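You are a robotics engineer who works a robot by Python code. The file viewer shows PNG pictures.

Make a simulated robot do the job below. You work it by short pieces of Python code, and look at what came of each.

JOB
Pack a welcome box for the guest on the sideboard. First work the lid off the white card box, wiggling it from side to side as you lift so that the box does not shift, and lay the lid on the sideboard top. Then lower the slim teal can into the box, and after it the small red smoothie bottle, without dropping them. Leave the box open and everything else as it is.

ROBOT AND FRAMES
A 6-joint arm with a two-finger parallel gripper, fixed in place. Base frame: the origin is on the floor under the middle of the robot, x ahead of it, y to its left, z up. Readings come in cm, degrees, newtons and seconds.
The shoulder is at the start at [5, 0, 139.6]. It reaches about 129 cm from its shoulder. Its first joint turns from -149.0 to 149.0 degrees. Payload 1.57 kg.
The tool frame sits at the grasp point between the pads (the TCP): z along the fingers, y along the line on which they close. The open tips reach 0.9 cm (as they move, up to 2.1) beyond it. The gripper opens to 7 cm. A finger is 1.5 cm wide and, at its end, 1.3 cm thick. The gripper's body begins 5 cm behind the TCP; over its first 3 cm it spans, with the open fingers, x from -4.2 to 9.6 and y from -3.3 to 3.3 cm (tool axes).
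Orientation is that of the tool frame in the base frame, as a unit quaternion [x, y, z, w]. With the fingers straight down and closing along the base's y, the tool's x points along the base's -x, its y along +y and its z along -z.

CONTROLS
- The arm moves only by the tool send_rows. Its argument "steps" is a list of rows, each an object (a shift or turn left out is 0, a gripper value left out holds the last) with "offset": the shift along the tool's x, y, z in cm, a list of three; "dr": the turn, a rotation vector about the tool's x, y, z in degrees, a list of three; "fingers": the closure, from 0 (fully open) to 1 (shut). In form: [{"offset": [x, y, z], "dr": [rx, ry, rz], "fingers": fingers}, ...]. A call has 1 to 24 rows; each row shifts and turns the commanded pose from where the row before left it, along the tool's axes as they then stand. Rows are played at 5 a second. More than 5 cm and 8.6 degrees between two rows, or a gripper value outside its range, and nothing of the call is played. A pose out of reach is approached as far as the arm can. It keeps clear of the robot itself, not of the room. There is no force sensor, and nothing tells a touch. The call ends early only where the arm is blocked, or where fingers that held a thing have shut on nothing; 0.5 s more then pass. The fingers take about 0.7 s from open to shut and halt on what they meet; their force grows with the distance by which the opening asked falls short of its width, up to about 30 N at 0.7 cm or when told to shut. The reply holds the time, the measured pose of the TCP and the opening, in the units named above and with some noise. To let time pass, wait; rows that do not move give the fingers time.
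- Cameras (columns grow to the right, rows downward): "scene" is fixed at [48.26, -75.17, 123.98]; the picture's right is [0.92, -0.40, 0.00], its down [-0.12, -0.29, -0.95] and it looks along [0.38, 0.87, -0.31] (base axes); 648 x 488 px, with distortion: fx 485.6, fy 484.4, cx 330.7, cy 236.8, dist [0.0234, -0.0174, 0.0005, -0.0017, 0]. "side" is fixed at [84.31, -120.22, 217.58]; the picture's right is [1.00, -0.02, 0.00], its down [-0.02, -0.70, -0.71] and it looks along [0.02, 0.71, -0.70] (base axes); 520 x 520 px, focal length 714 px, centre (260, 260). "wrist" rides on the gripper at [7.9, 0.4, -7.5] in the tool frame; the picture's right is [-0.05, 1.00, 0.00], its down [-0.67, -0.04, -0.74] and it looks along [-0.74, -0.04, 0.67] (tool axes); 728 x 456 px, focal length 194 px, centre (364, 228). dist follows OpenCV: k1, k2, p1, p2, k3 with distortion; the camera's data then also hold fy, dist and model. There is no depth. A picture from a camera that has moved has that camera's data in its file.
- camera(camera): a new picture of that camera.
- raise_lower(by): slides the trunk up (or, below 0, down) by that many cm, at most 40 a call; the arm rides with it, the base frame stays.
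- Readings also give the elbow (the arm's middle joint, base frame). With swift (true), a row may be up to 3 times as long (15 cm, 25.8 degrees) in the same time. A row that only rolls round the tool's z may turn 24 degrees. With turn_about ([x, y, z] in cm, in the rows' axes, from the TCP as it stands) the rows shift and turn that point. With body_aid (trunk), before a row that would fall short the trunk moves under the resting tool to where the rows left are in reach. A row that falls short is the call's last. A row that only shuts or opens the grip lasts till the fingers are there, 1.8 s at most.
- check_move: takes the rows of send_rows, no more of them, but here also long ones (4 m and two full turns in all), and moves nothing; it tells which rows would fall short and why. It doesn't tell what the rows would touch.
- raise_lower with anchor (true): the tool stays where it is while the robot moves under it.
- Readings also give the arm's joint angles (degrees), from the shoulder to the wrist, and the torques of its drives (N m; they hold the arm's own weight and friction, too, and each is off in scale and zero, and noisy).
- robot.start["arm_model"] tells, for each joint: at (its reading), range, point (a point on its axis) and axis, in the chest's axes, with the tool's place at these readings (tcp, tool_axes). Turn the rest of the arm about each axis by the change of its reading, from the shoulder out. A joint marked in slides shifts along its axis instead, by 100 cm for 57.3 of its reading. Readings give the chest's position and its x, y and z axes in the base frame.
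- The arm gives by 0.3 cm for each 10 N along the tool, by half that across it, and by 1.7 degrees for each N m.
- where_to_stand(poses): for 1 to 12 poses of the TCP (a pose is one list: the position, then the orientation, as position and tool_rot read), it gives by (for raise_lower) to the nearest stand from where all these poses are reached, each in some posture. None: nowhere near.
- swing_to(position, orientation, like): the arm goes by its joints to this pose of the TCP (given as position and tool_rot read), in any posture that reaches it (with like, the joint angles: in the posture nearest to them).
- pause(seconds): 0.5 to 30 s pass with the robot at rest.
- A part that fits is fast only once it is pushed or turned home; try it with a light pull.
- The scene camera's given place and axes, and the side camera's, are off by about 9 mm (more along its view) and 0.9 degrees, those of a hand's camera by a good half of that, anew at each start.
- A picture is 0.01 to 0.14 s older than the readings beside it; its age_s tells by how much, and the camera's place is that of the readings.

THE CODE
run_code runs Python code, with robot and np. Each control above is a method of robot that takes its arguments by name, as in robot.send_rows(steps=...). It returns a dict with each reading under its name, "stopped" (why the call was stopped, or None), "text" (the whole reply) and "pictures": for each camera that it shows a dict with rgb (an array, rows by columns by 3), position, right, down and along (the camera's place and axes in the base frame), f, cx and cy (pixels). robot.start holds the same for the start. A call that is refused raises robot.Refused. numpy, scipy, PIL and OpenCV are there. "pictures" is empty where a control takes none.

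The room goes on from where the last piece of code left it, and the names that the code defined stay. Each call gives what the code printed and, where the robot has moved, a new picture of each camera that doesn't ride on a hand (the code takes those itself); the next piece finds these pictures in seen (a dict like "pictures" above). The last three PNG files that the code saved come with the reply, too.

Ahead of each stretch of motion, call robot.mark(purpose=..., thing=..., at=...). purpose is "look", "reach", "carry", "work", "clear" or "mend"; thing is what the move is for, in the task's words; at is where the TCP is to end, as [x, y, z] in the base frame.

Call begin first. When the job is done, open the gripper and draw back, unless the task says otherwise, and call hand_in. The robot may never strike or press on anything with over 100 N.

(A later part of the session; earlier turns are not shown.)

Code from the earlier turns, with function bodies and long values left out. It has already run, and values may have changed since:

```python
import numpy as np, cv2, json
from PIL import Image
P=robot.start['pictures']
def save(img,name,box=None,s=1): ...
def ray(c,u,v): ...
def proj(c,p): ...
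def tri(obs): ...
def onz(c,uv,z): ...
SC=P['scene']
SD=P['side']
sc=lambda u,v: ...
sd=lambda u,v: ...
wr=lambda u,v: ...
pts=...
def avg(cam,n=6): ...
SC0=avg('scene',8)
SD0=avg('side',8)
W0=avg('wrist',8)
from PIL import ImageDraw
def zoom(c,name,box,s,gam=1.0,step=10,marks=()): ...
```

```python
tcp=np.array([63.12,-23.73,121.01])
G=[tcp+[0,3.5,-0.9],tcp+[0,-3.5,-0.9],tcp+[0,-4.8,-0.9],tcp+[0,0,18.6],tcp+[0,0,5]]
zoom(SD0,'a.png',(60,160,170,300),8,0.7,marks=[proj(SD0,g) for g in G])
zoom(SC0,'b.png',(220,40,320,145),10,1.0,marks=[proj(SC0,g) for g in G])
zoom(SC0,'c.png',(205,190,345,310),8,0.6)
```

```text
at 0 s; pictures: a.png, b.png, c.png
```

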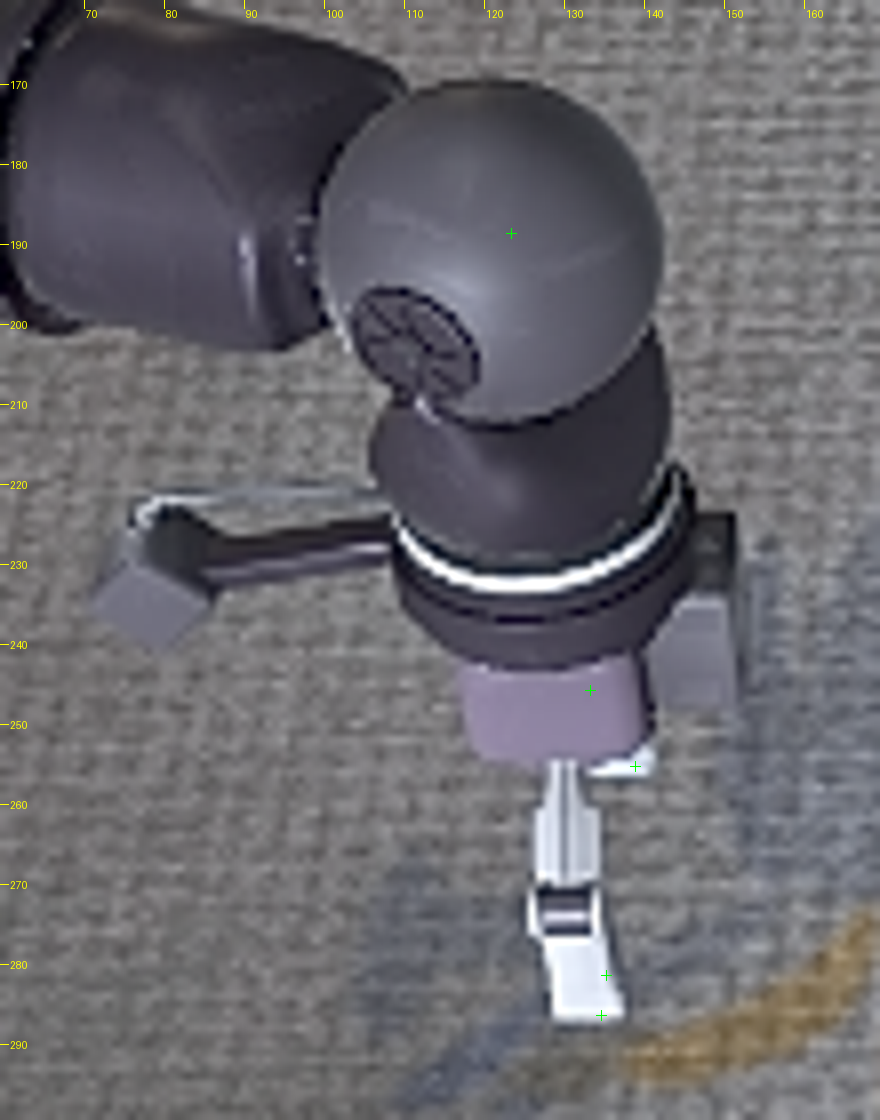

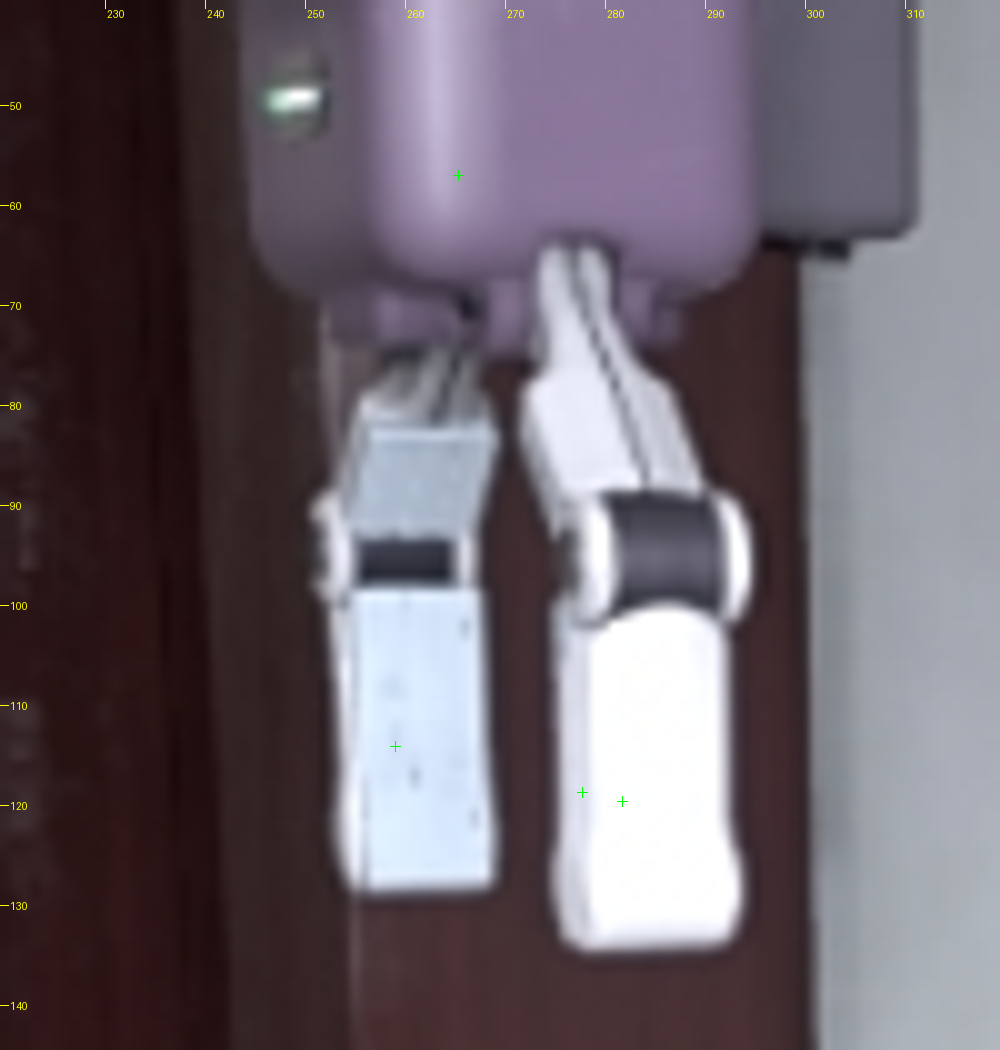

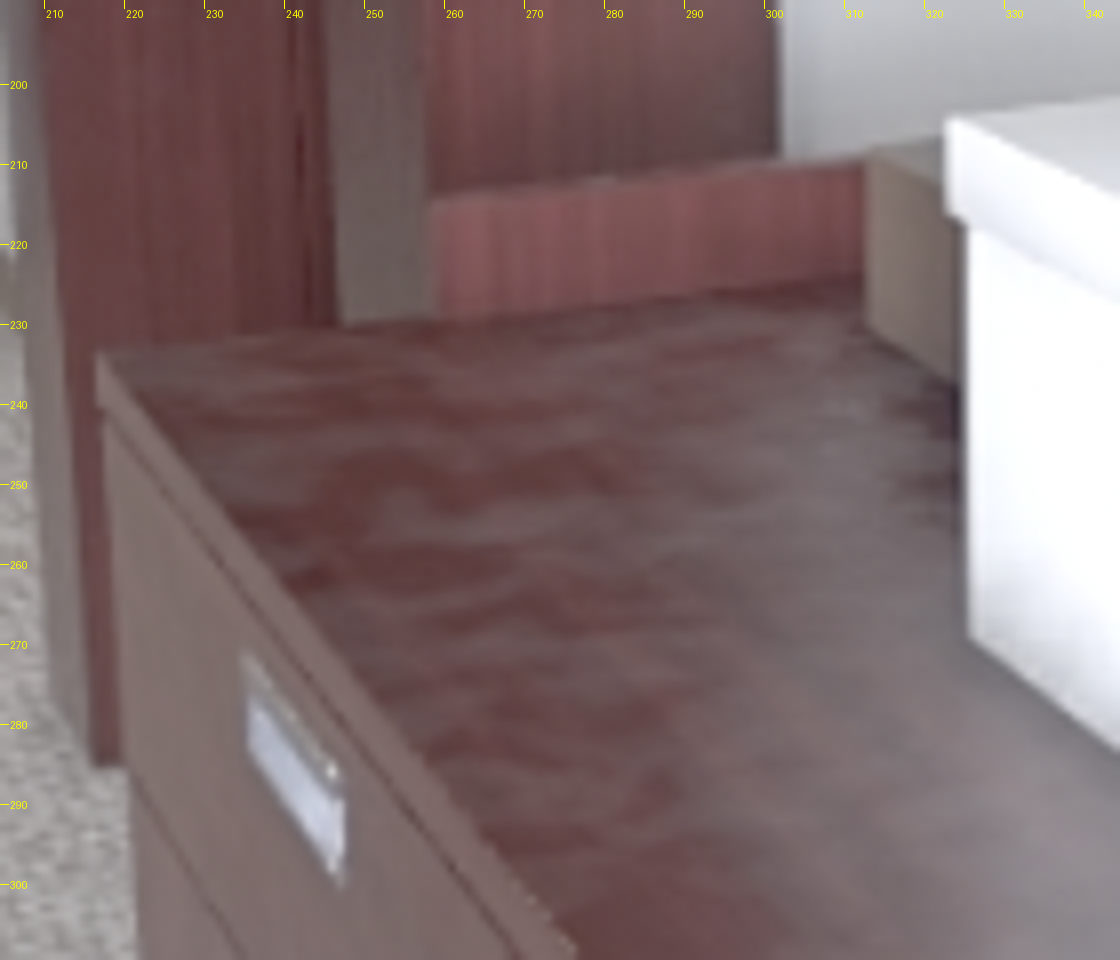

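```python
from scipy.spatial.transform import Rotation as Rot, Slerp
from scipy.optimize import least_squares
def Z(box,s): return lambda x,y:(box[0]+x/s-.5,box[1]+y/s-.5)
def corr(c,d):
    # d: shift (cam axes, cm) + rotvec (cam axes, deg)
    M=np.array([c['right'],c['down'],c['along']]).T
    U,_,Vt=np.linalg.svd(M);M=U@Vt
    M2=M@Rot.from_rotvec(np.radians(d[3:6])).as_matrix()
    o=dict(c);o['position']=np.array(c['position'])+M@d[:3];o['right'],o['down'],o['along']=M2.T
    return o
X0=dict(scene=np.zeros(6),side=np.zeros(6),wrist=np.zeros(6),
 box=np.array([102,18,0,21.5,23,17,3,0.5]),zs=np.array([80.]),
 sb=np.array([73.5,-37,0,108,47,13.5,5,2]))
FREE={'cantop':[88.6,-19.9,94],'bottop':[98,-4,95],'signTL':[115,-14,97],'signTR':[115,-24,97],'signBL':[111,-14,81],'signBR':[111,-25,81],'signBR2':[116,-25,81]}
for k,v in FREE.items(): X0[k]=np.array(v,float)
def model(X,n):
    if not isinstance(n,str): return np.array(n,float)
    if n in X and len(X[n])==3: return X[n]
    zs=X['zs'][0]
    if n[0] in 'ABCD' and n[1]=='_':
        cx,cy,yaw,lx,ly,h,sk,ov=X['box']
        sx,sy={'A':(-1,1),'B':(1,1),'C':(1,-1),'D':(-1,-1)}[n[0]]
        t=n[2:]
        if t=='top': p=[sx*lx/2,sy*ly/2,h]
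        elif t=='low': p=[sx*lx/2,sy*ly/2,h-sk]
        elif t=='bot': p=[sx*(lx/2-ov),sy*(ly/2-ov),0]
        elif t=='rim': p=[sx*(lx/2-ov),sy*(ly/2-ov),h-0.3]
        return Rot.from_euler('z',yaw,degrees=True).apply(p)+[cx,cy,zs]
    x,y,yaw,L,Dp,g,gh,gt=X['sb']
    p={'sb_fr':[0,0,0],'sb_fl':[0,L,0],'g_r_top':[g,0,gh],'g_r_top2':[g,gt,gh],'g_r_bot':[g,0,0],'g_r_back':[Dp,0,gh],'g_l_top':[g,L-gt,gh],'g_l_bot':[g,L-gt,0],'g_l_back':[Dp,L,gh]}[n]
    return Rot.from_euler('z',yaw,degrees=True).apply(p)+[x,y,zs]
OBS=[];LOBS=[]
def add(cam,c,z,d,sig=0.6):
    for n,xy in (d.items() if isinstance(d,dict) else d): OBS.append((cam,c,n,np.array(z(*xy)),sig))
def addl(cam,c,z,L,sig=0.5):
    for a,b,xy in L: LOBS.append((cam,c,a,b,np.array(z(*xy)),sig))
z=Z((315,190),9)
add('scene',SC0,z,{'A_top':(76,131),'C_top':(1270,243),'D_top':(503,338),'A_low':(77,238),'C_low':(1259,362),'A_bot':(101,718),'D_bot':(495,1019),'C_bot':(1194,878)})
add('scene',SC0,z,{'B_top':(745,60)},1.2)
addl('scene',SC0,z,[('A_bot','A_rim',(98,270)),('C_bot','C_rim',(1231,380))])
z=Z((260,175),9)
add('side',SD0,z,{'A_top':(99,99),'B_top':(808,72),'C_top':(922,600),'D_top':(152,630),'C_low':(910,683),'D_bot':(157,1039),'C_bot':(853,1008)})
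addl('side',SD0,z,[('C_bot','C_rim',(890,700))])
z=Z((450,175),9)
add('wrist',W0,z,{'D_bot':(157,151),'A_bot':(864,108),'A_low':(1210,396),'A_top':(1301,484),'B_top':(818,889),'D_top':(380,524),'D_low':(334,442)})
addl('wrist',W0,z,[('A_bot','A_rim',(1165,397))])
z=Z((390,230),5)
add('scene',SC0,z,{'sb_fr':(67,1202),'g_r_top':(518,876),'g_r_top2':(467,838),'g_r_bot':(499,1039),'signTL':(706,60),'signTR':(951,147),'signBL':(584,487),'signBR':(830,637),'signBR2':(954,597),'cantop':(211,311),'bottop':(187,79)},0.8)
z=Z((190,290),6)
add('side',SD0,z,{'sb_fr':(73,872),'g_r_top':(430,788),'g_r_bot':(428,863),'g_r_back':(1303,760),'signBL':(990,360),'signBR':(1026,595),'signBR2':(1175,590),'cantop':(467,268)},0.8)
add('side',SD0,Z((260,175),9),{'bottop':(398,940)},0.8)
add('side',SD0,Z((190,120),4),{'sb_fl':(83,106),'g_l_bot':(241,113),'g_l_top':(242,60),'g_l_back':(632,41)},0.9)
z=Z((295,105),6)
add('wrist',W0,z,{'sb_fr':(88,178),'g_r_top':(147,527),'g_r_top2':(186,526),'g_r_back':(257,918),'signBL':(597,768),'signBR':(406,772),'signTL':(610,1046),'signTR':(422,1049),'cantop':(541,679)},0.8)
add('scene',SC0,Z((205,190),8),{'sb_fl':(97,353),'g_l_top':(432,205),'g_l_bot':(437,321)},0.9)
tcp0=np.array([63.2,-23.6,121.0])
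add('scene',SC0,Z((220,40),10),[(tcp0+[0,3.5,-0.9],(428,890))],2)
add('side',SD0,Z((60,160),8),[(tcp0+[0,0,18.6],(490,252)),(tcp0+[0,3.5,-0.9],(620,776))],1)
def solve(X0,verbose=True):
    keys=list(X0);sz=[len(X0[k]) for k in keys]
    def un(v):
        o={};i=0
        for k,s in zip(keys,sz): o[k]=v[i:i+s];i+=s
        return o
    def res(v):
        X=un(v);r=[];cache={}
        def cc(cam,c):
            if id(c) not in cache: cache[id(c)]=corr(c,X[cam])
            return cache[id(c)]
        for cam,c,n,uv,s in OBS: r+=list((proj(cc(cam,c),model(X,n))-uv)/s)
        for cam,c,a,b,uv,s in LOBS:
            C=cc(cam,c);o,d=ray(C,*uv);n=np.cross(model(X,a)-o,model(X,b)-o);n/=np.linalg.norm(n)
            r.append((n@d)/(d@C['along'])*C['f']/np.hypot(n@C['right'],n@C['down'])/s)
        for cam,k in [('scene',1),('side',1),('wrist',.55)]: r+=list(X[cam]/(k*np.array([.6,.6,1,.6,.6,.6])))
        return np.array(r)
    s=least_squares(res,np.concatenate([X0[k] for k in keys]),loss='soft_l1')
    X=un(s.x);sd_=un(np.sqrt(np.diag(np.linalg.pinv(s.jac.T@s.jac))))
    if verbose:
        for k in keys: print(k,X[k].round(2),'+-',sd_[k].round(2))
        r=res(s.x);print('rms',np.sqrt(np.mean(r**2)))
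        for i,o in enumerate(OBS):
            if np.abs(r[2*i:2*i+2]).max()>2: print('out',o[0],o[2],r[2*i:2*i+2].round(1))
        for i,o in enumerate(LOBS):
            if abs(r[2*len(OBS)+i])>2: print('outL',o[0],o[2],o[3],r[2*len(OBS)+i].round(1))
    return X
np.set_printoptions(suppress=True,linewidth=160)
X=solve(X0)
for n in ['A_top','B_top','C_top','D_top','sb_fr','sb_fl','g_l_bot']: print(n,model(X,n).round(2))
zoom(W0,'a.png',(225,190,505,345),5,0.8)
```

```text
scene [-0.71 -0.18 -1.12  1.22  0.63  0.15] +- [0.35 0.26 0.46 0.15 0.28 0.19]
side [ 0.48 -0.1   0.02  0.06 -0.01  0.38] +- [0.55 0.46 0.9  0.19 0.22 0.26]
wrist [ 0.06 -0.12  0.43  0.2   0.19 -0.05] +- [0.28 0.26 0.26 0.23 0.27 0.21]
box [101.96  16.83   1.29  20.89  22.77  16.56   3.04   0.44] +- [0.37 0.55 0.34 0.17 0.23 0.15 0.09 0.04]
zs [81.94] +- [0.42]
sb [ 73.85 -36.63   0.22 106.32  43.98  12.9    4.93   1.78] +- [0.23 0.3  0.28 0.92 0.36 0.14 0.12 0.12]
cantop [ 88.77 -19.83  95.14] +- [0.28 0.36 0.35]
bottop [97.77 -5.33 97.13] +- [0.36 0.51 0.38]
signTL [112.24 -15.71  99.02] +- [0.57 0.5  0.39]
signTR [112.34 -25.64  98.97] +- [0.56 0.46 0.38]
signBL [109.7  -14.86  82.47] +- [0.44 0.47 0.48]
signBR [109.61 -26.15  82.44] +- [0.45 0.44 0.48]
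signBR2 [115.34 -26.08  82.57] +- [0.49 0.47 0.49]
rms 0.4422790379052737
A_top [91.26 27.98 98.5 ]
B_top [112.14  28.45  98.5 ]
C_top [112.66   5.69  98.5 ]
D_top [91.77  5.21 98.5 ]
sb_fr [ 73.85 -36.63  81.94]
sb_fl [73.43 69.69 81.94]
g_l_bot [86.34 67.95 81.94]
at 0 s; pictures: a.png
```

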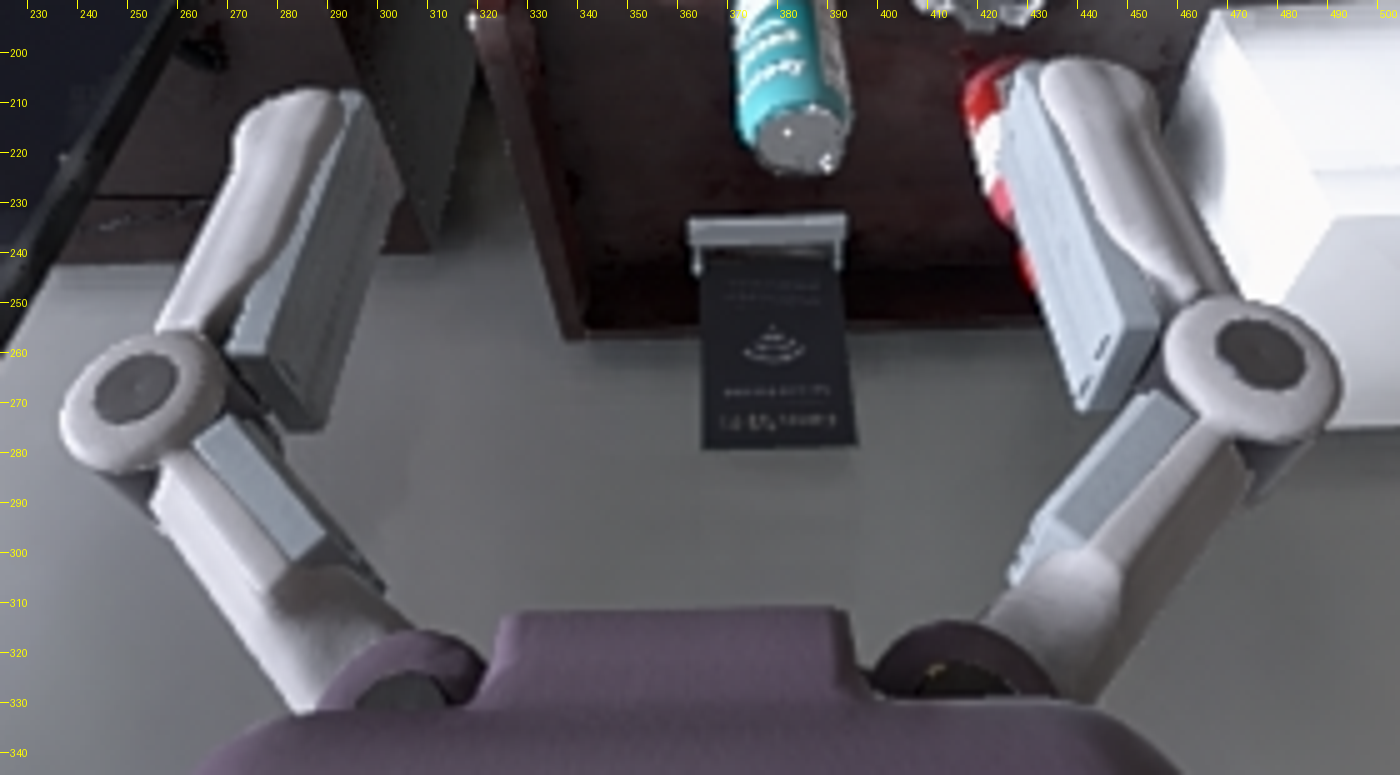

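```python
R0=Rot.from_quat([0,1,0,0])
Mw=np.array([W0['right'],W0['down'],W0['along']]).T
U,_,Vt=np.linalg.svd(Mw);Mw=U@Vt
Rtc=R0.inv()*Rot.from_matrix(Mw); ptc=np.array([7.88,0.40,-7.54])
WT=dict(W0);WT['position']=ptc;WT['right'],WT['down'],WT['along']=Rtc.as_matrix().T
def pose_from(c):
    M=np.array([c['right'],c['down'],c['along']]).T
    R=Rot.from_matrix(M)*Rtc.inv()
    return np.array(c['position'])-R.apply(ptc),R
def cur(): return pose_from(robot.camera(camera='wrist')['pictures']['wrist'])
for i in range(3):
    p,R=cur();print(p,R.as_quat())
def FK(q):
    az,r,z,a,b,c=q
    R=Rot.from_euler('z',az,degrees=True)*Rot.from_euler('x',a,degrees=True)*Rot.from_euler('y',-b,degrees=True)*Rot.from_euler('x',c,degrees=True)*Rot.from_euler('y',90,degrees=True)
    w=np.array([5.04+r*np.cos(np.radians(az)),0.1+r*np.sin(np.radians(az)),z])
    return w+R.apply([0,0,18.6]),R
def IK(p,R):
    w=np.array(p)-R.apply([0,0,18.6]);az=np.degrees(np.arctan2(w[1]-.1,w[0]-5.04));r=np.hypot(w[1]-.1,w[0]-5.04)
    a,b,c=(Rot.from_euler('z',-az,degrees=True)*R*Rot.from_euler('y',-90,degrees=True)).as_euler('XYX',degrees=True)
    return np.array([az,r,w[2],a,-b,c])
print(IK(p,R))
def rows(p,R,poses):
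    out=[]
    for t in poses:
        q,Q=np.array(t[0],float),t[1]
        r={'offset':[float(v) for v in R.inv().apply(q-p)],'dr':[float(v) for v in (R.inv()*Q).as_rotvec(degrees=True)]}
        if len(t)>2 and t[2] is not None: r['fingers']=float(t[2])
        out.append(r);p,R=q,Q
    return out
def ease(n,k=0.25):
    t=(np.arange(n)+.5)/n;v=np.minimum(1,np.minimum(t,1-t)/k+0.1);return np.cumsum(v)/v.sum()
def mx(rs): return max(np.linalg.norm(r['offset']) for r in rs),max(np.linalg.norm(r['dr']) for r in rs),len(rs)
RH0=Rot.from_matrix(np.array([[0,-1,0],[0,0,-1],[1,0,0]]).T)
def RH(yaw=0,pitch=0,roll=0): return Rot.from_euler('ZYX',[yaw,pitch,roll],degrees=True)*RH0
pre=np.array([83.0,16.4,97.0]);Rg=RH(1.3)
q0=IK(p,R);q1=IK(pre,Rg);print(q1)
S=ease(22)
path=[FK(q0+(q1-q0)*s)+(0.36*s,) for s in S]
for t in path[::3]: print(t[0].round(1))
rs=rows(p,R,path);print(mx(rs))
print(robot.check_move(steps=rs)['text'])
print(robot.where_to_stand(poses=[list(pre)+list(Rg.as_quat())])['text'])
C=corr(WT,X['wrist'])
G=[[sx*.75,sy*3.5,0.9] for sx in(-1,1) for sy in(-1,1)]
zoom(W0,'a.png',(232,198,312,288),12,0.7,marks=[proj(C,g) for g in G])
zoom(W0,'b.png',(415,193,495,283),12,0.7,marks=[proj(C,g) for g in G])
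```

```text
[ 63.26 -23.55 121.  ] [-0.  1.  0. -0.]
[ 63.26 -23.55 121.  ] [-0.  1.  0. -0.]
[ 63.26 -23.55 121.  ] [-0.  1.  0. -0.]
[-22.10786449  62.8402013  139.6          0.         -90.         -22.10786449]
[ 14.97412451  61.45152049  97.         -90.         -13.67412451   0.        ]
[ 63.5 -23.5 120.5]
[ 66.1 -23.2 116.9]
[ 71.1 -21.3 112.2]
[ 76.3 -16.9 108.9]
[ 80.7  -9.5 106.2]
[ 83.4   0.9 103.1]
[83.6 11.6 99.1]
[83.  16.4 97. ]
(np.float64(4.166809838099364), np.float64(7.532305359932237), 22)
would fall short: row 1, 2, 3, 4, 5, 6, 7, 8, 9, 10, 11, 12, 14, 18, 21 (row 1: the arm can't take that pose from this posture; short by 0.5 cm and 1.0 degrees; no clear posture reaches the last pose from here; with body_aid the robot looks for a place from which the rows are in reach)
by: None
at 0 s; pictures: scene, side, a.png, b.png
```

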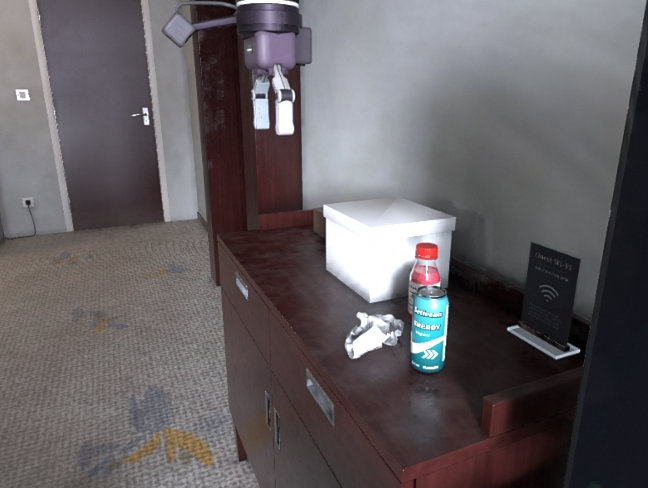

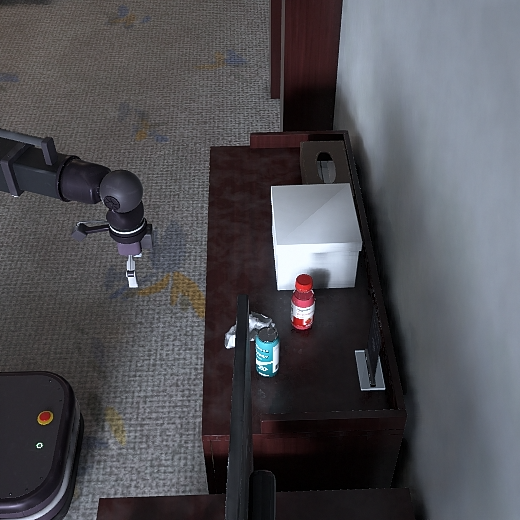

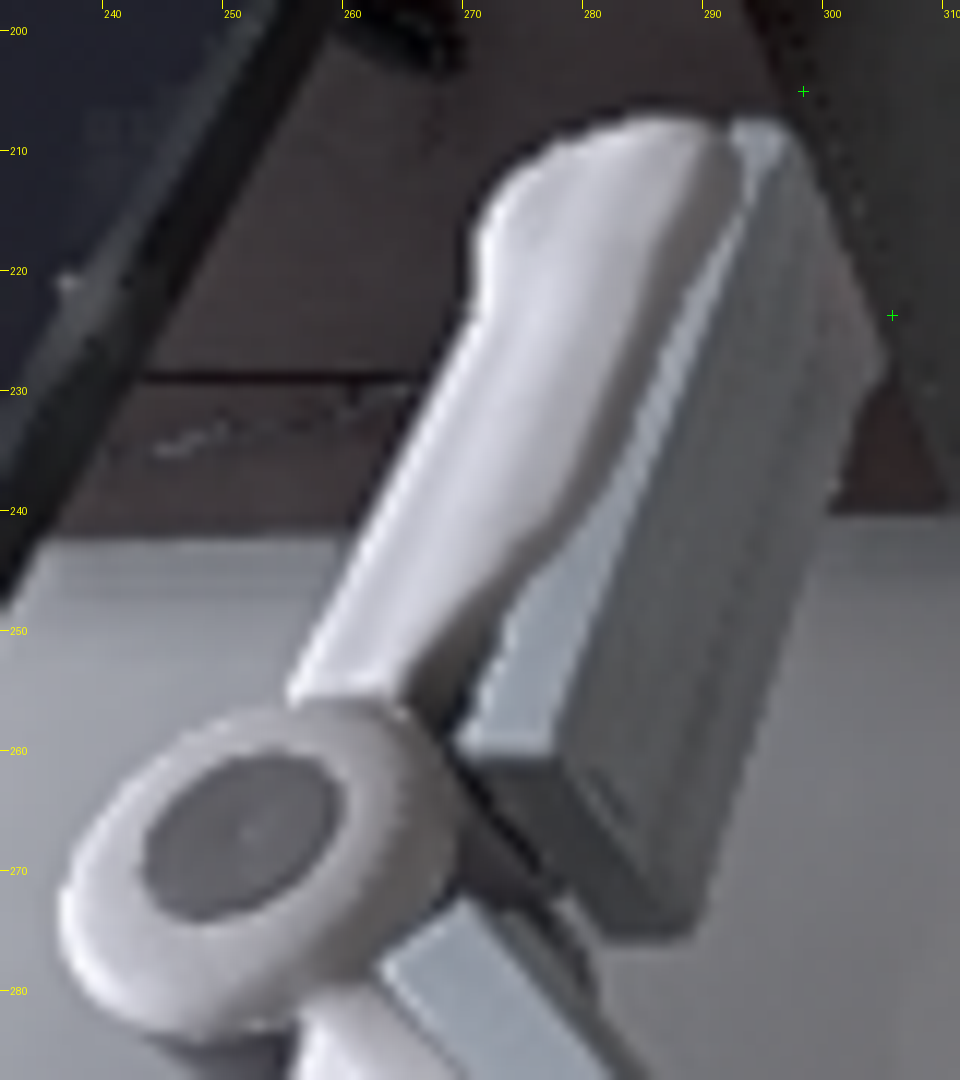

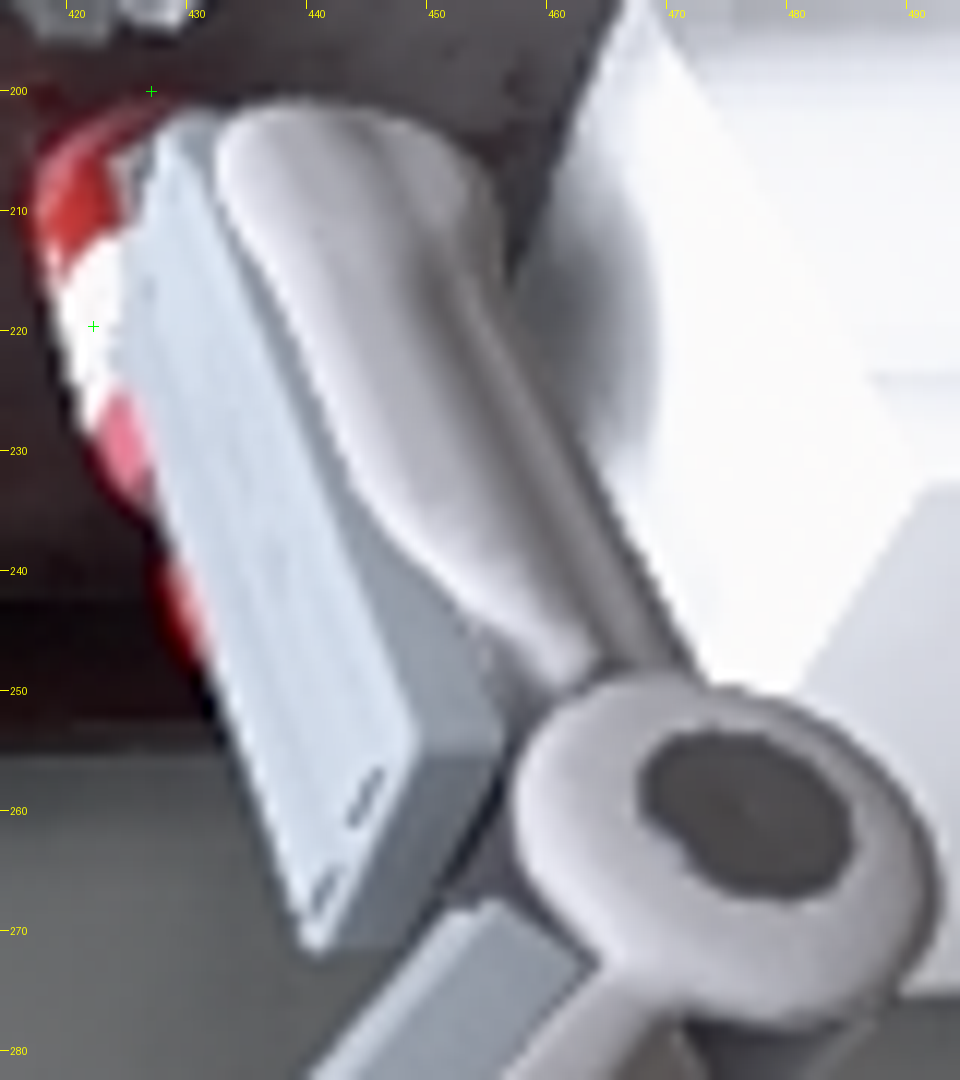

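```python
add('wrist',WT,Z((232,198),12),[([.75,-3.5,.9],(790,122)),([-.75,-3.5,.9],(890,355))],0.7)
add('wrist',WT,Z((415,193),12),[([.75,3.5,.9],(165,116))],0.7)
def chk(rs):
    try: return robot.check_move(steps=rs)['text']
    except robot.Refused as e: return 'REF '+str(e)
for d in [0.5,1,2,4,8,15,30,-3,-7]:
    print(d,chk([{'offset':[0,0,d]}]))
print('steps',chk([{'offset':[0,0,2]}]*20))
print('x',chk([{'offset':[-2,0,0]}]*10))
print('y',chk([{'offset':[0,2,0]}]*10))
q1b=q1.copy();q1b[2]=q0[2]
print('const z',chk(rows(p,R,[FK(q0+(q1b-q0)*s) for s in S])))
print('straight',chk(rows(p,R,[(pre,Rg)])))
for pp,RR in [(p,R),(p-[0,0,10],R),(p-[0,0,23.3],R),FK(q1b),(pre,RH(1.3,10)),(pre+[7,0,0],Rg)]:
    print(robot.where_to_stand(poses=[list(pp)+list(RR.as_quat())])['text'])
```

```text
0.5 would fall short: row 1 (row 1: the arm can't take that pose from this posture; short by 0.5 cm and 0.0 degrees; no clear posture reaches the last pose from here; with body_aid the robot looks for a place from which the rows are in reach)
1 would fall short: row 1 (row 1: the arm can't take that pose from this posture; short by 1.0 cm and 0.0 degrees; no clear posture reaches the last pose from here; with body_aid the robot looks for a place from which the rows are in reach)
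2 would fall short: row 1 (row 1: the arm can't take that pose from this posture; short by 2.0 cm and 0.0 degrees; no clear posture reaches the last pose from here; with body_aid the robot looks for a place from which the rows are in reach)
4 would fall short: row 1 (row 1: the arm can't take that pose from this posture; short by 3.9 cm and 0.0 degrees; no clear posture reaches the last pose from here; with body_aid the robot looks for a place from which the rows are in reach)
8 would fall short: row 1 (row 1: the arm can't take that pose from this posture; short by 7.9 cm and 0.0 degrees; no clear posture reaches the last pose from here; with body_aid the robot looks for a place from which the rows are in reach)
15 would fall short: row 1 (row 1: the arm can't take that pose from this posture; short by 14.9 cm and 0.0 degrees; the last pose is in reach with the trunk moved by -15.0 cm; with body_aid the robot looks for a place from which the rows are in reach)
30 would fall short: row 1 (row 1: the arm can't take that pose from this posture; short by 29.9 cm and 0.0 degrees; the last pose is in reach with the trunk moved by -30.0 cm; with body_aid the robot looks for a place from which the rows are in reach)
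-3 would fall short: row 1 (row 1: the arm can't take that pose from this posture; short by 3.0 cm and 0.0 degrees; no clear posture reaches the last pose from here; with body_aid the robot looks for a place from which the rows are in reach)
-7 would fall short: row 1 (row 1: the arm can't take that pose from this posture; short by 7.0 cm and 0.0 degrees; no clear posture reaches the last pose from here; with body_aid the robot looks for a place from which the rows are in reach)
steps would fall short: row 1, 2, 3, 4, 5, 6, 7, 8, 9, 10, 11, 12, 13, 14, 15, 16, 17, 18, 19, 20 (row 1: the arm can't take that pose from this posture; short by 2.0 cm and 0.0 degrees; the last pose is in reach with the trunk moved by -40.0 cm; with body_aid the robot looks for a place from which the rows are in reach)
x every row is in reach
y every row is in reach
const z every row is in reach
straight would fall short: row 1 (row 1: the arm can't take that pose from this posture; short by 50.4 cm and 120.0 degrees; no clear posture reaches the last pose from here; with body_aid the robot looks for a place from which the rows are in reach)
by: 0.0
by: -10.0
by: None
by: 0.0
by: None
by: None
at 0 s; pictures: scene, side
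```

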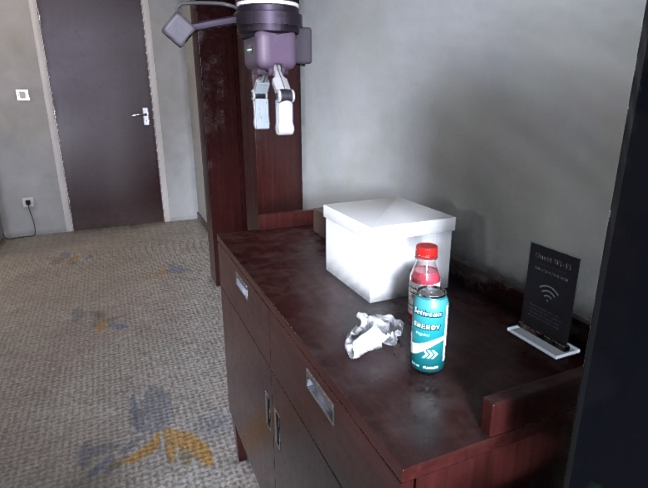

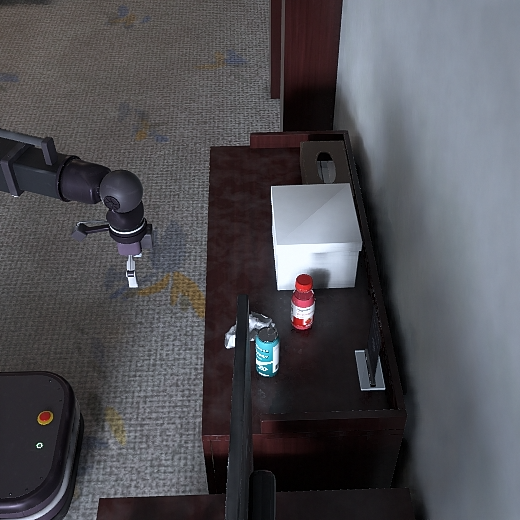

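```python
robot.mark(purpose='reach',thing='lid of the white card box',at=[89.8,16.6,97.0])
r=robot.send_rows(steps=rs[:14])
print(r['text'],r['pictures'].keys())
p,R=cur();print(p,IK(p,R),path[13][0],IK(*path[13][:2]))
W1=avg('wrist',5);save(W1['rgb'],'a.png',None,2)
```

```text
time_s: 0.3
position: [63.11, -23.74, 121.01]
tool_rot: [0.0, 1.0, 0.0, 0.0]
opening: 6.97
joint angles: [22.1, 0.0, 4.4, 4.1, 0.0, -90.0, -22.1]
joint torques: [-0.03, -0.03, 0.33, 0.24, 0.02, 0.0, 0.02]
elbow: [54.09, -19.74, 139.5]
out of reach, approached as far as the arm can: row 1 (row 1: the arm can't take that pose from this posture; short by 0.5 cm and 1.0 degrees)
joints allow a turn about the tool's z of: [190.0, -150.0]
trunk travel left (down, up): [-89.1, 7.9]
chest position: [0.03, 0.13, 139.52]
chest axes: [[1.0, 0.0, 0.0001], [0.0, 1.0, 0.0], [-0.0001, 0.0, 1.0]] dict_keys([])
[ 63.24841574 -23.56051085 120.99837176] [-22.11698937  62.83606556 139.59837112  -0.01260203 -90.00813104 -22.12151847] [ 81.84750642  -6.32058244 105.25892204] [  2.77357373  61.90841806 111.01606218 -60.38860104 -38.78652396  -7.27383106]
at 0 s; pictures: scene, side, a.png
```

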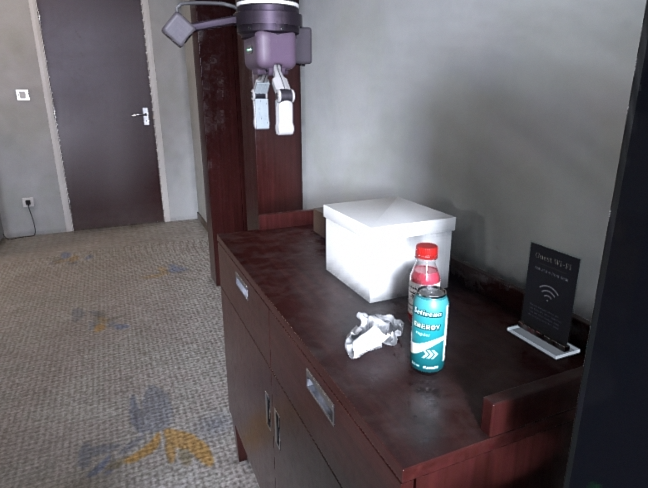

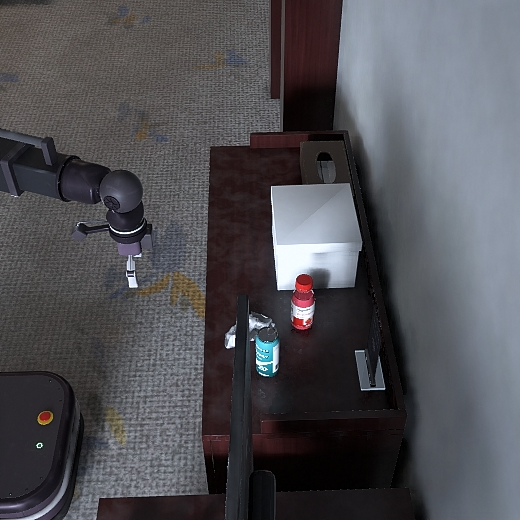

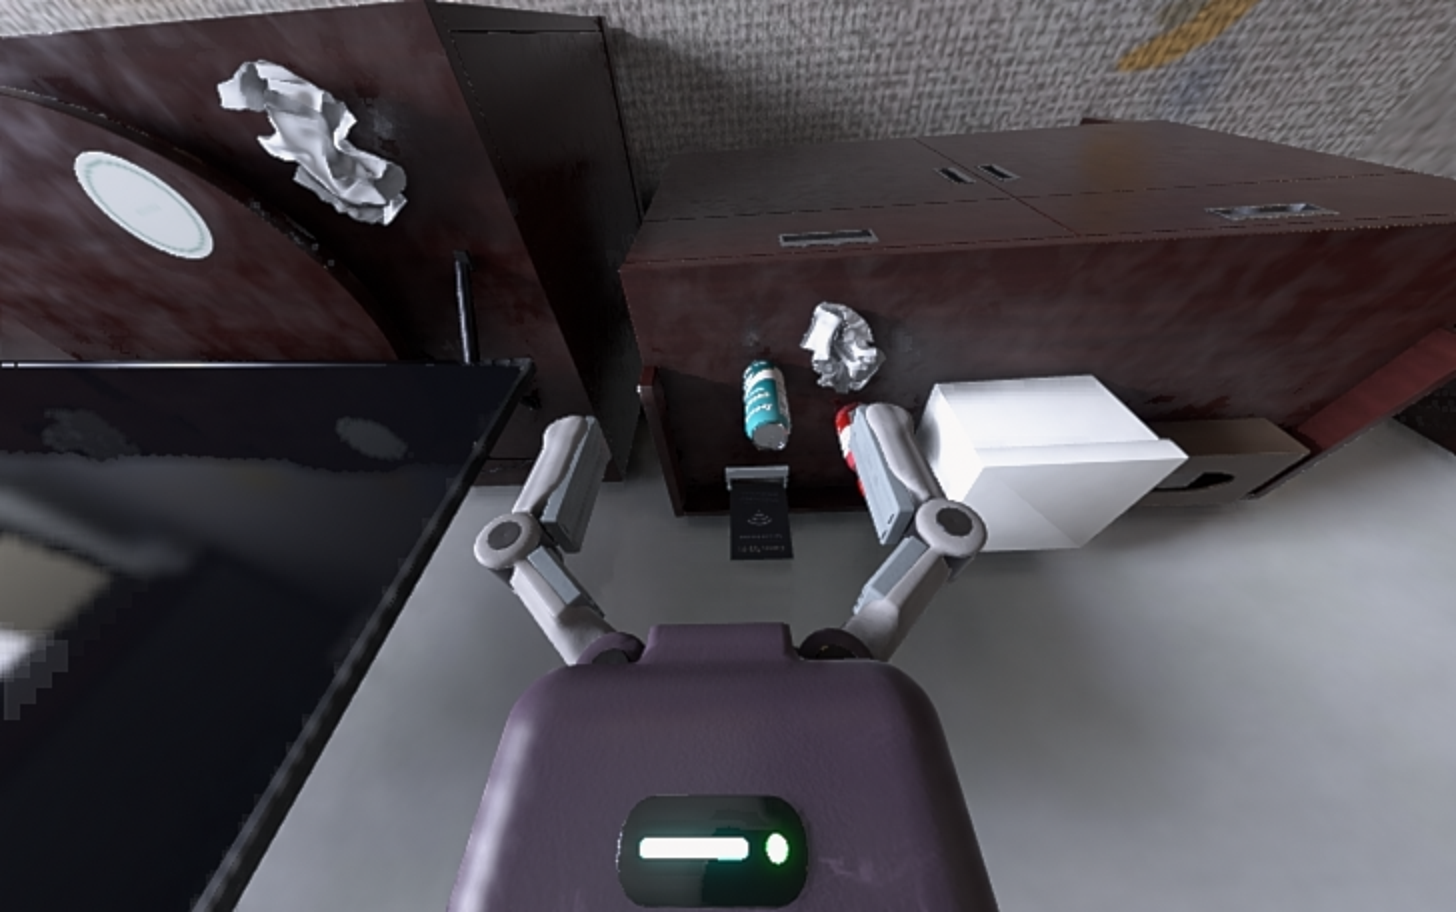

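```python
p,R=cur();q0=IK(p,R);q1=IK(np.array([82.0,16.4,97.0]),Rg);q1[2]=q0[2]
S=ease(22)
path=[FK(q0+(q1-q0)*s)+(0.38*s,) for s in S]
rs=rows(p,R,path);print(mx(rs));t=chk(rs);print(t)
assert t.startswith('every')
robot.mark(purpose='reach',thing='lid of the white card box',at=[89.8,16.6,97.0])
r=robot.send_rows(steps=rs)
print(r['text'])
p,R=cur();print(p,IK(p,R),q1)
if np.abs(IK(p,R)-q1).max()<3:
    W1=avg('wrist',3);SD1=avg('side',3)
    r=robot.raise_lower(by=-31)
    print(r['text'])
    p,R=cur();print(p,IK(p,R))
    W2=avg('wrist',6);SC2=avg('scene',4);SD2=avg('side',4)
    save(np.rot90(W2['rgb'],-1),'a.png',None,2)
```

```text
(np.float64(4.076853121122161), np.float64(7.532997774872217), 22)
every row is in reach
time_s: 5.2
position: [81.91, 16.37, 139.58]
tool_rot: [0.508, -0.493, 0.494, -0.504]
opening: 4.3
joint angles: [-15.2, 0.0, 3.7, 3.5, -89.2, -13.8, -1.0]
joint torques: [0.36, -0.05, -0.09, -0.14, -0.41, 0.12, 0.02]
elbow: [53.53, 13.21, 139.94]
joints allow a turn about the tool's z of: [170.0, -170.0]
trunk travel left (down, up): [-89.1, 7.9]
chest position: [0.1, 0.0, 139.6]
chest axes: [[1.0, 0.0, 0.0001], [0.0, 1.0, 0.0], [-0.0001, 0.0, 1.0]]
[ 82.05974488  16.39814984 139.73261177] [ 15.13705188  60.52641696 139.79710701 -89.15626939 -13.6197667   -0.9744426 ] [ 15.21888002  60.48602975 139.59837112 -90.         -13.91888002   0.        ]
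time_s: 9.0
position: [81.89, 16.4, 108.5]
tool_rot: [0.508, -0.493, 0.494, -0.505]
opening: 4.3
joint angles: [-15.2, 0.0, 3.7, 3.5, -89.5, -13.8, -0.6]
joint torques: [-0.4, -0.04, 0.13, 0.08, -0.4, -0.05, 0.01]
elbow: [53.73, 13.26, 108.73]
trunk travel left (down, up): [-58.1, 38.9]
chest position: [-0.01, -0.0, 108.6]
chest axes: [[1.0, 0.0, 0.0], [0.0, 1.0, -0.0001], [0.0, 0.0001, 1.0]]
[ 81.99465672  16.58306547 108.62663981] [ 15.33388791  60.51515318 108.65891561 -89.58480281 -13.85477175  -0.55053422]
at 9 s; pictures: scene, side, a.png
```

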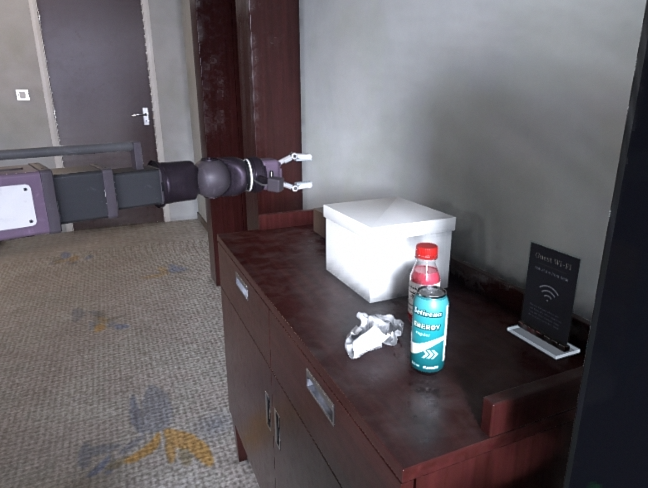

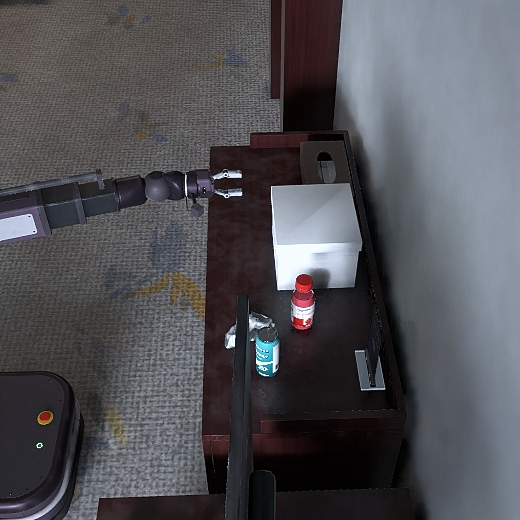

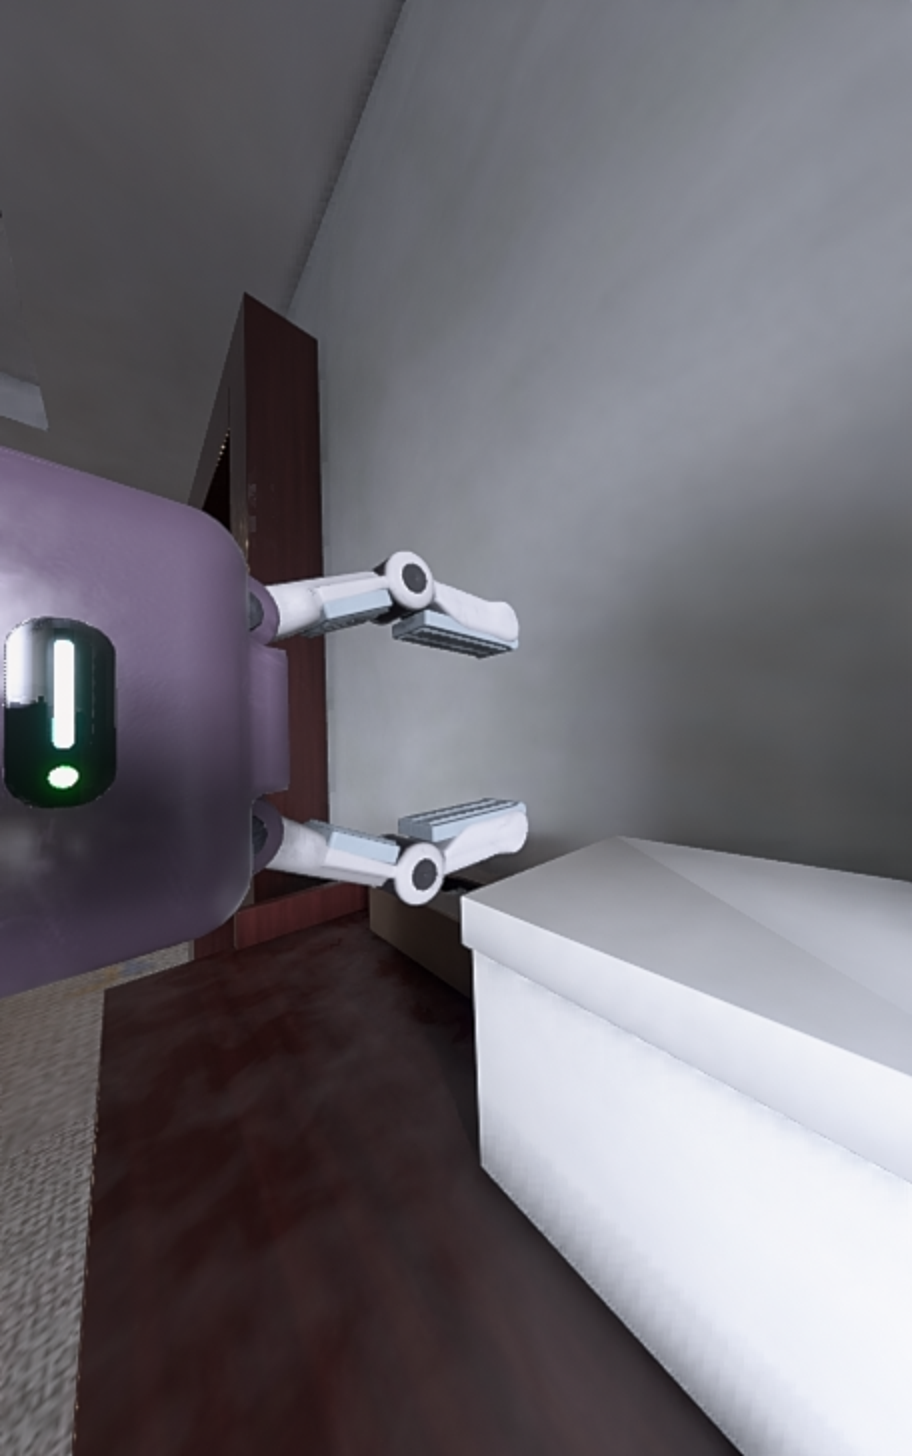

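```python
from scipy.ndimage import map_coordinates
def lin(c): return (np.clip(c['rgb'],0,255)/255.).mean(2)
def edgepts(c,a,b,n=10,w=3,t0=.08,t1=.92,sign=0,along=2):
    g=lin(c);a=np.array(a,float);b=np.array(b,float);d=(b-a)/np.linalg.norm(b-a);nn=np.array([-d[1],d[0]]);out=[]
    s=np.arange(-w-1.5,w+1.51,.1)
    for t in np.linspace(t0,t1,n):
        m=a+(b-a)*t
        if not(3<m[0]<g.shape[1]-4 and 3<m[1]<g.shape[0]-4): continue
        pr=np.mean([map_coordinates(g,((m+d*k)[None]+s[:,None]*nn).T[::-1],order=1) for k in np.arange(-along,along+.1,.5)],0)
        gr=np.convolve(np.gradient(pr),np.ones(9)/9,'same');gr=np.abs(gr) if sign==0 else gr*sign
        gr2=np.where(np.abs(s)<=w,gr,-1);i=gr2.argmax()
        ww=np.clip(gr-gr[i]*.5,0,None)*(np.abs(s-s[i])<1.5)
        if gr[i]<0.001: continue
        out.append(m+nn*(ww@s/ww.sum()))
    return out
def overlay(c,cam,name,edges,s=2,rot=0,box=None,gam=.8,pts=()):
    C=corr(c,X[cam]);box=box or (0,0,c['rgb'].shape[1],c['rgb'].shape[0])
    im=Image.fromarray((255*(np.clip(c['rgb'],0,255)/255.)**gam).astype(np.uint8)).crop(box);im=im.resize((im.width*s,im.height*s),Image.BICUBIC);d=ImageDraw.Draw(im)
    for a,b in edges:
        for t in np.linspace(0,1,25):
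            q=model(X,a)*(1-t)+model(X,b)*t
            if (q-C['position'])@C['along']<1: continue
            u=(proj(C,q)-box[:2]+.5)*s;d.ellipse([u[0]-1,u[1]-1,u[0]+1,u[1]+1],fill=(0,255,0))
    for m in pts:
        u=(np.array(m)-box[:2]+.5)*s;d.ellipse([u[0]-1.5,u[1]-1.5,u[0]+1.5,u[1]+1.5],fill=(255,0,0))
    im.rotate(rot,expand=True).save(name)
BE=[('A_top','B_top'),('B_top','C_top'),('C_top','D_top'),('D_top','A_top'),('A_low','D_low'),('A_bot','D_bot'),('A_bot','A_rim'),('sb_fr','sb_fl')]
overlay(W1,'wrist','a.png',BE,2,-90)
zoom(W2,'b.png',(400,130,600,260),7,1.0,marks=[proj(corr(W2,X['wrist']),model(X,n)) for n in ['A_top','A_low','A_bot','B_top']])
zoom(W2,'c.png',(270,185,460,335),7,1.0)
```

```text
at 9 s; pictures: a.png, b.png, c.png
```

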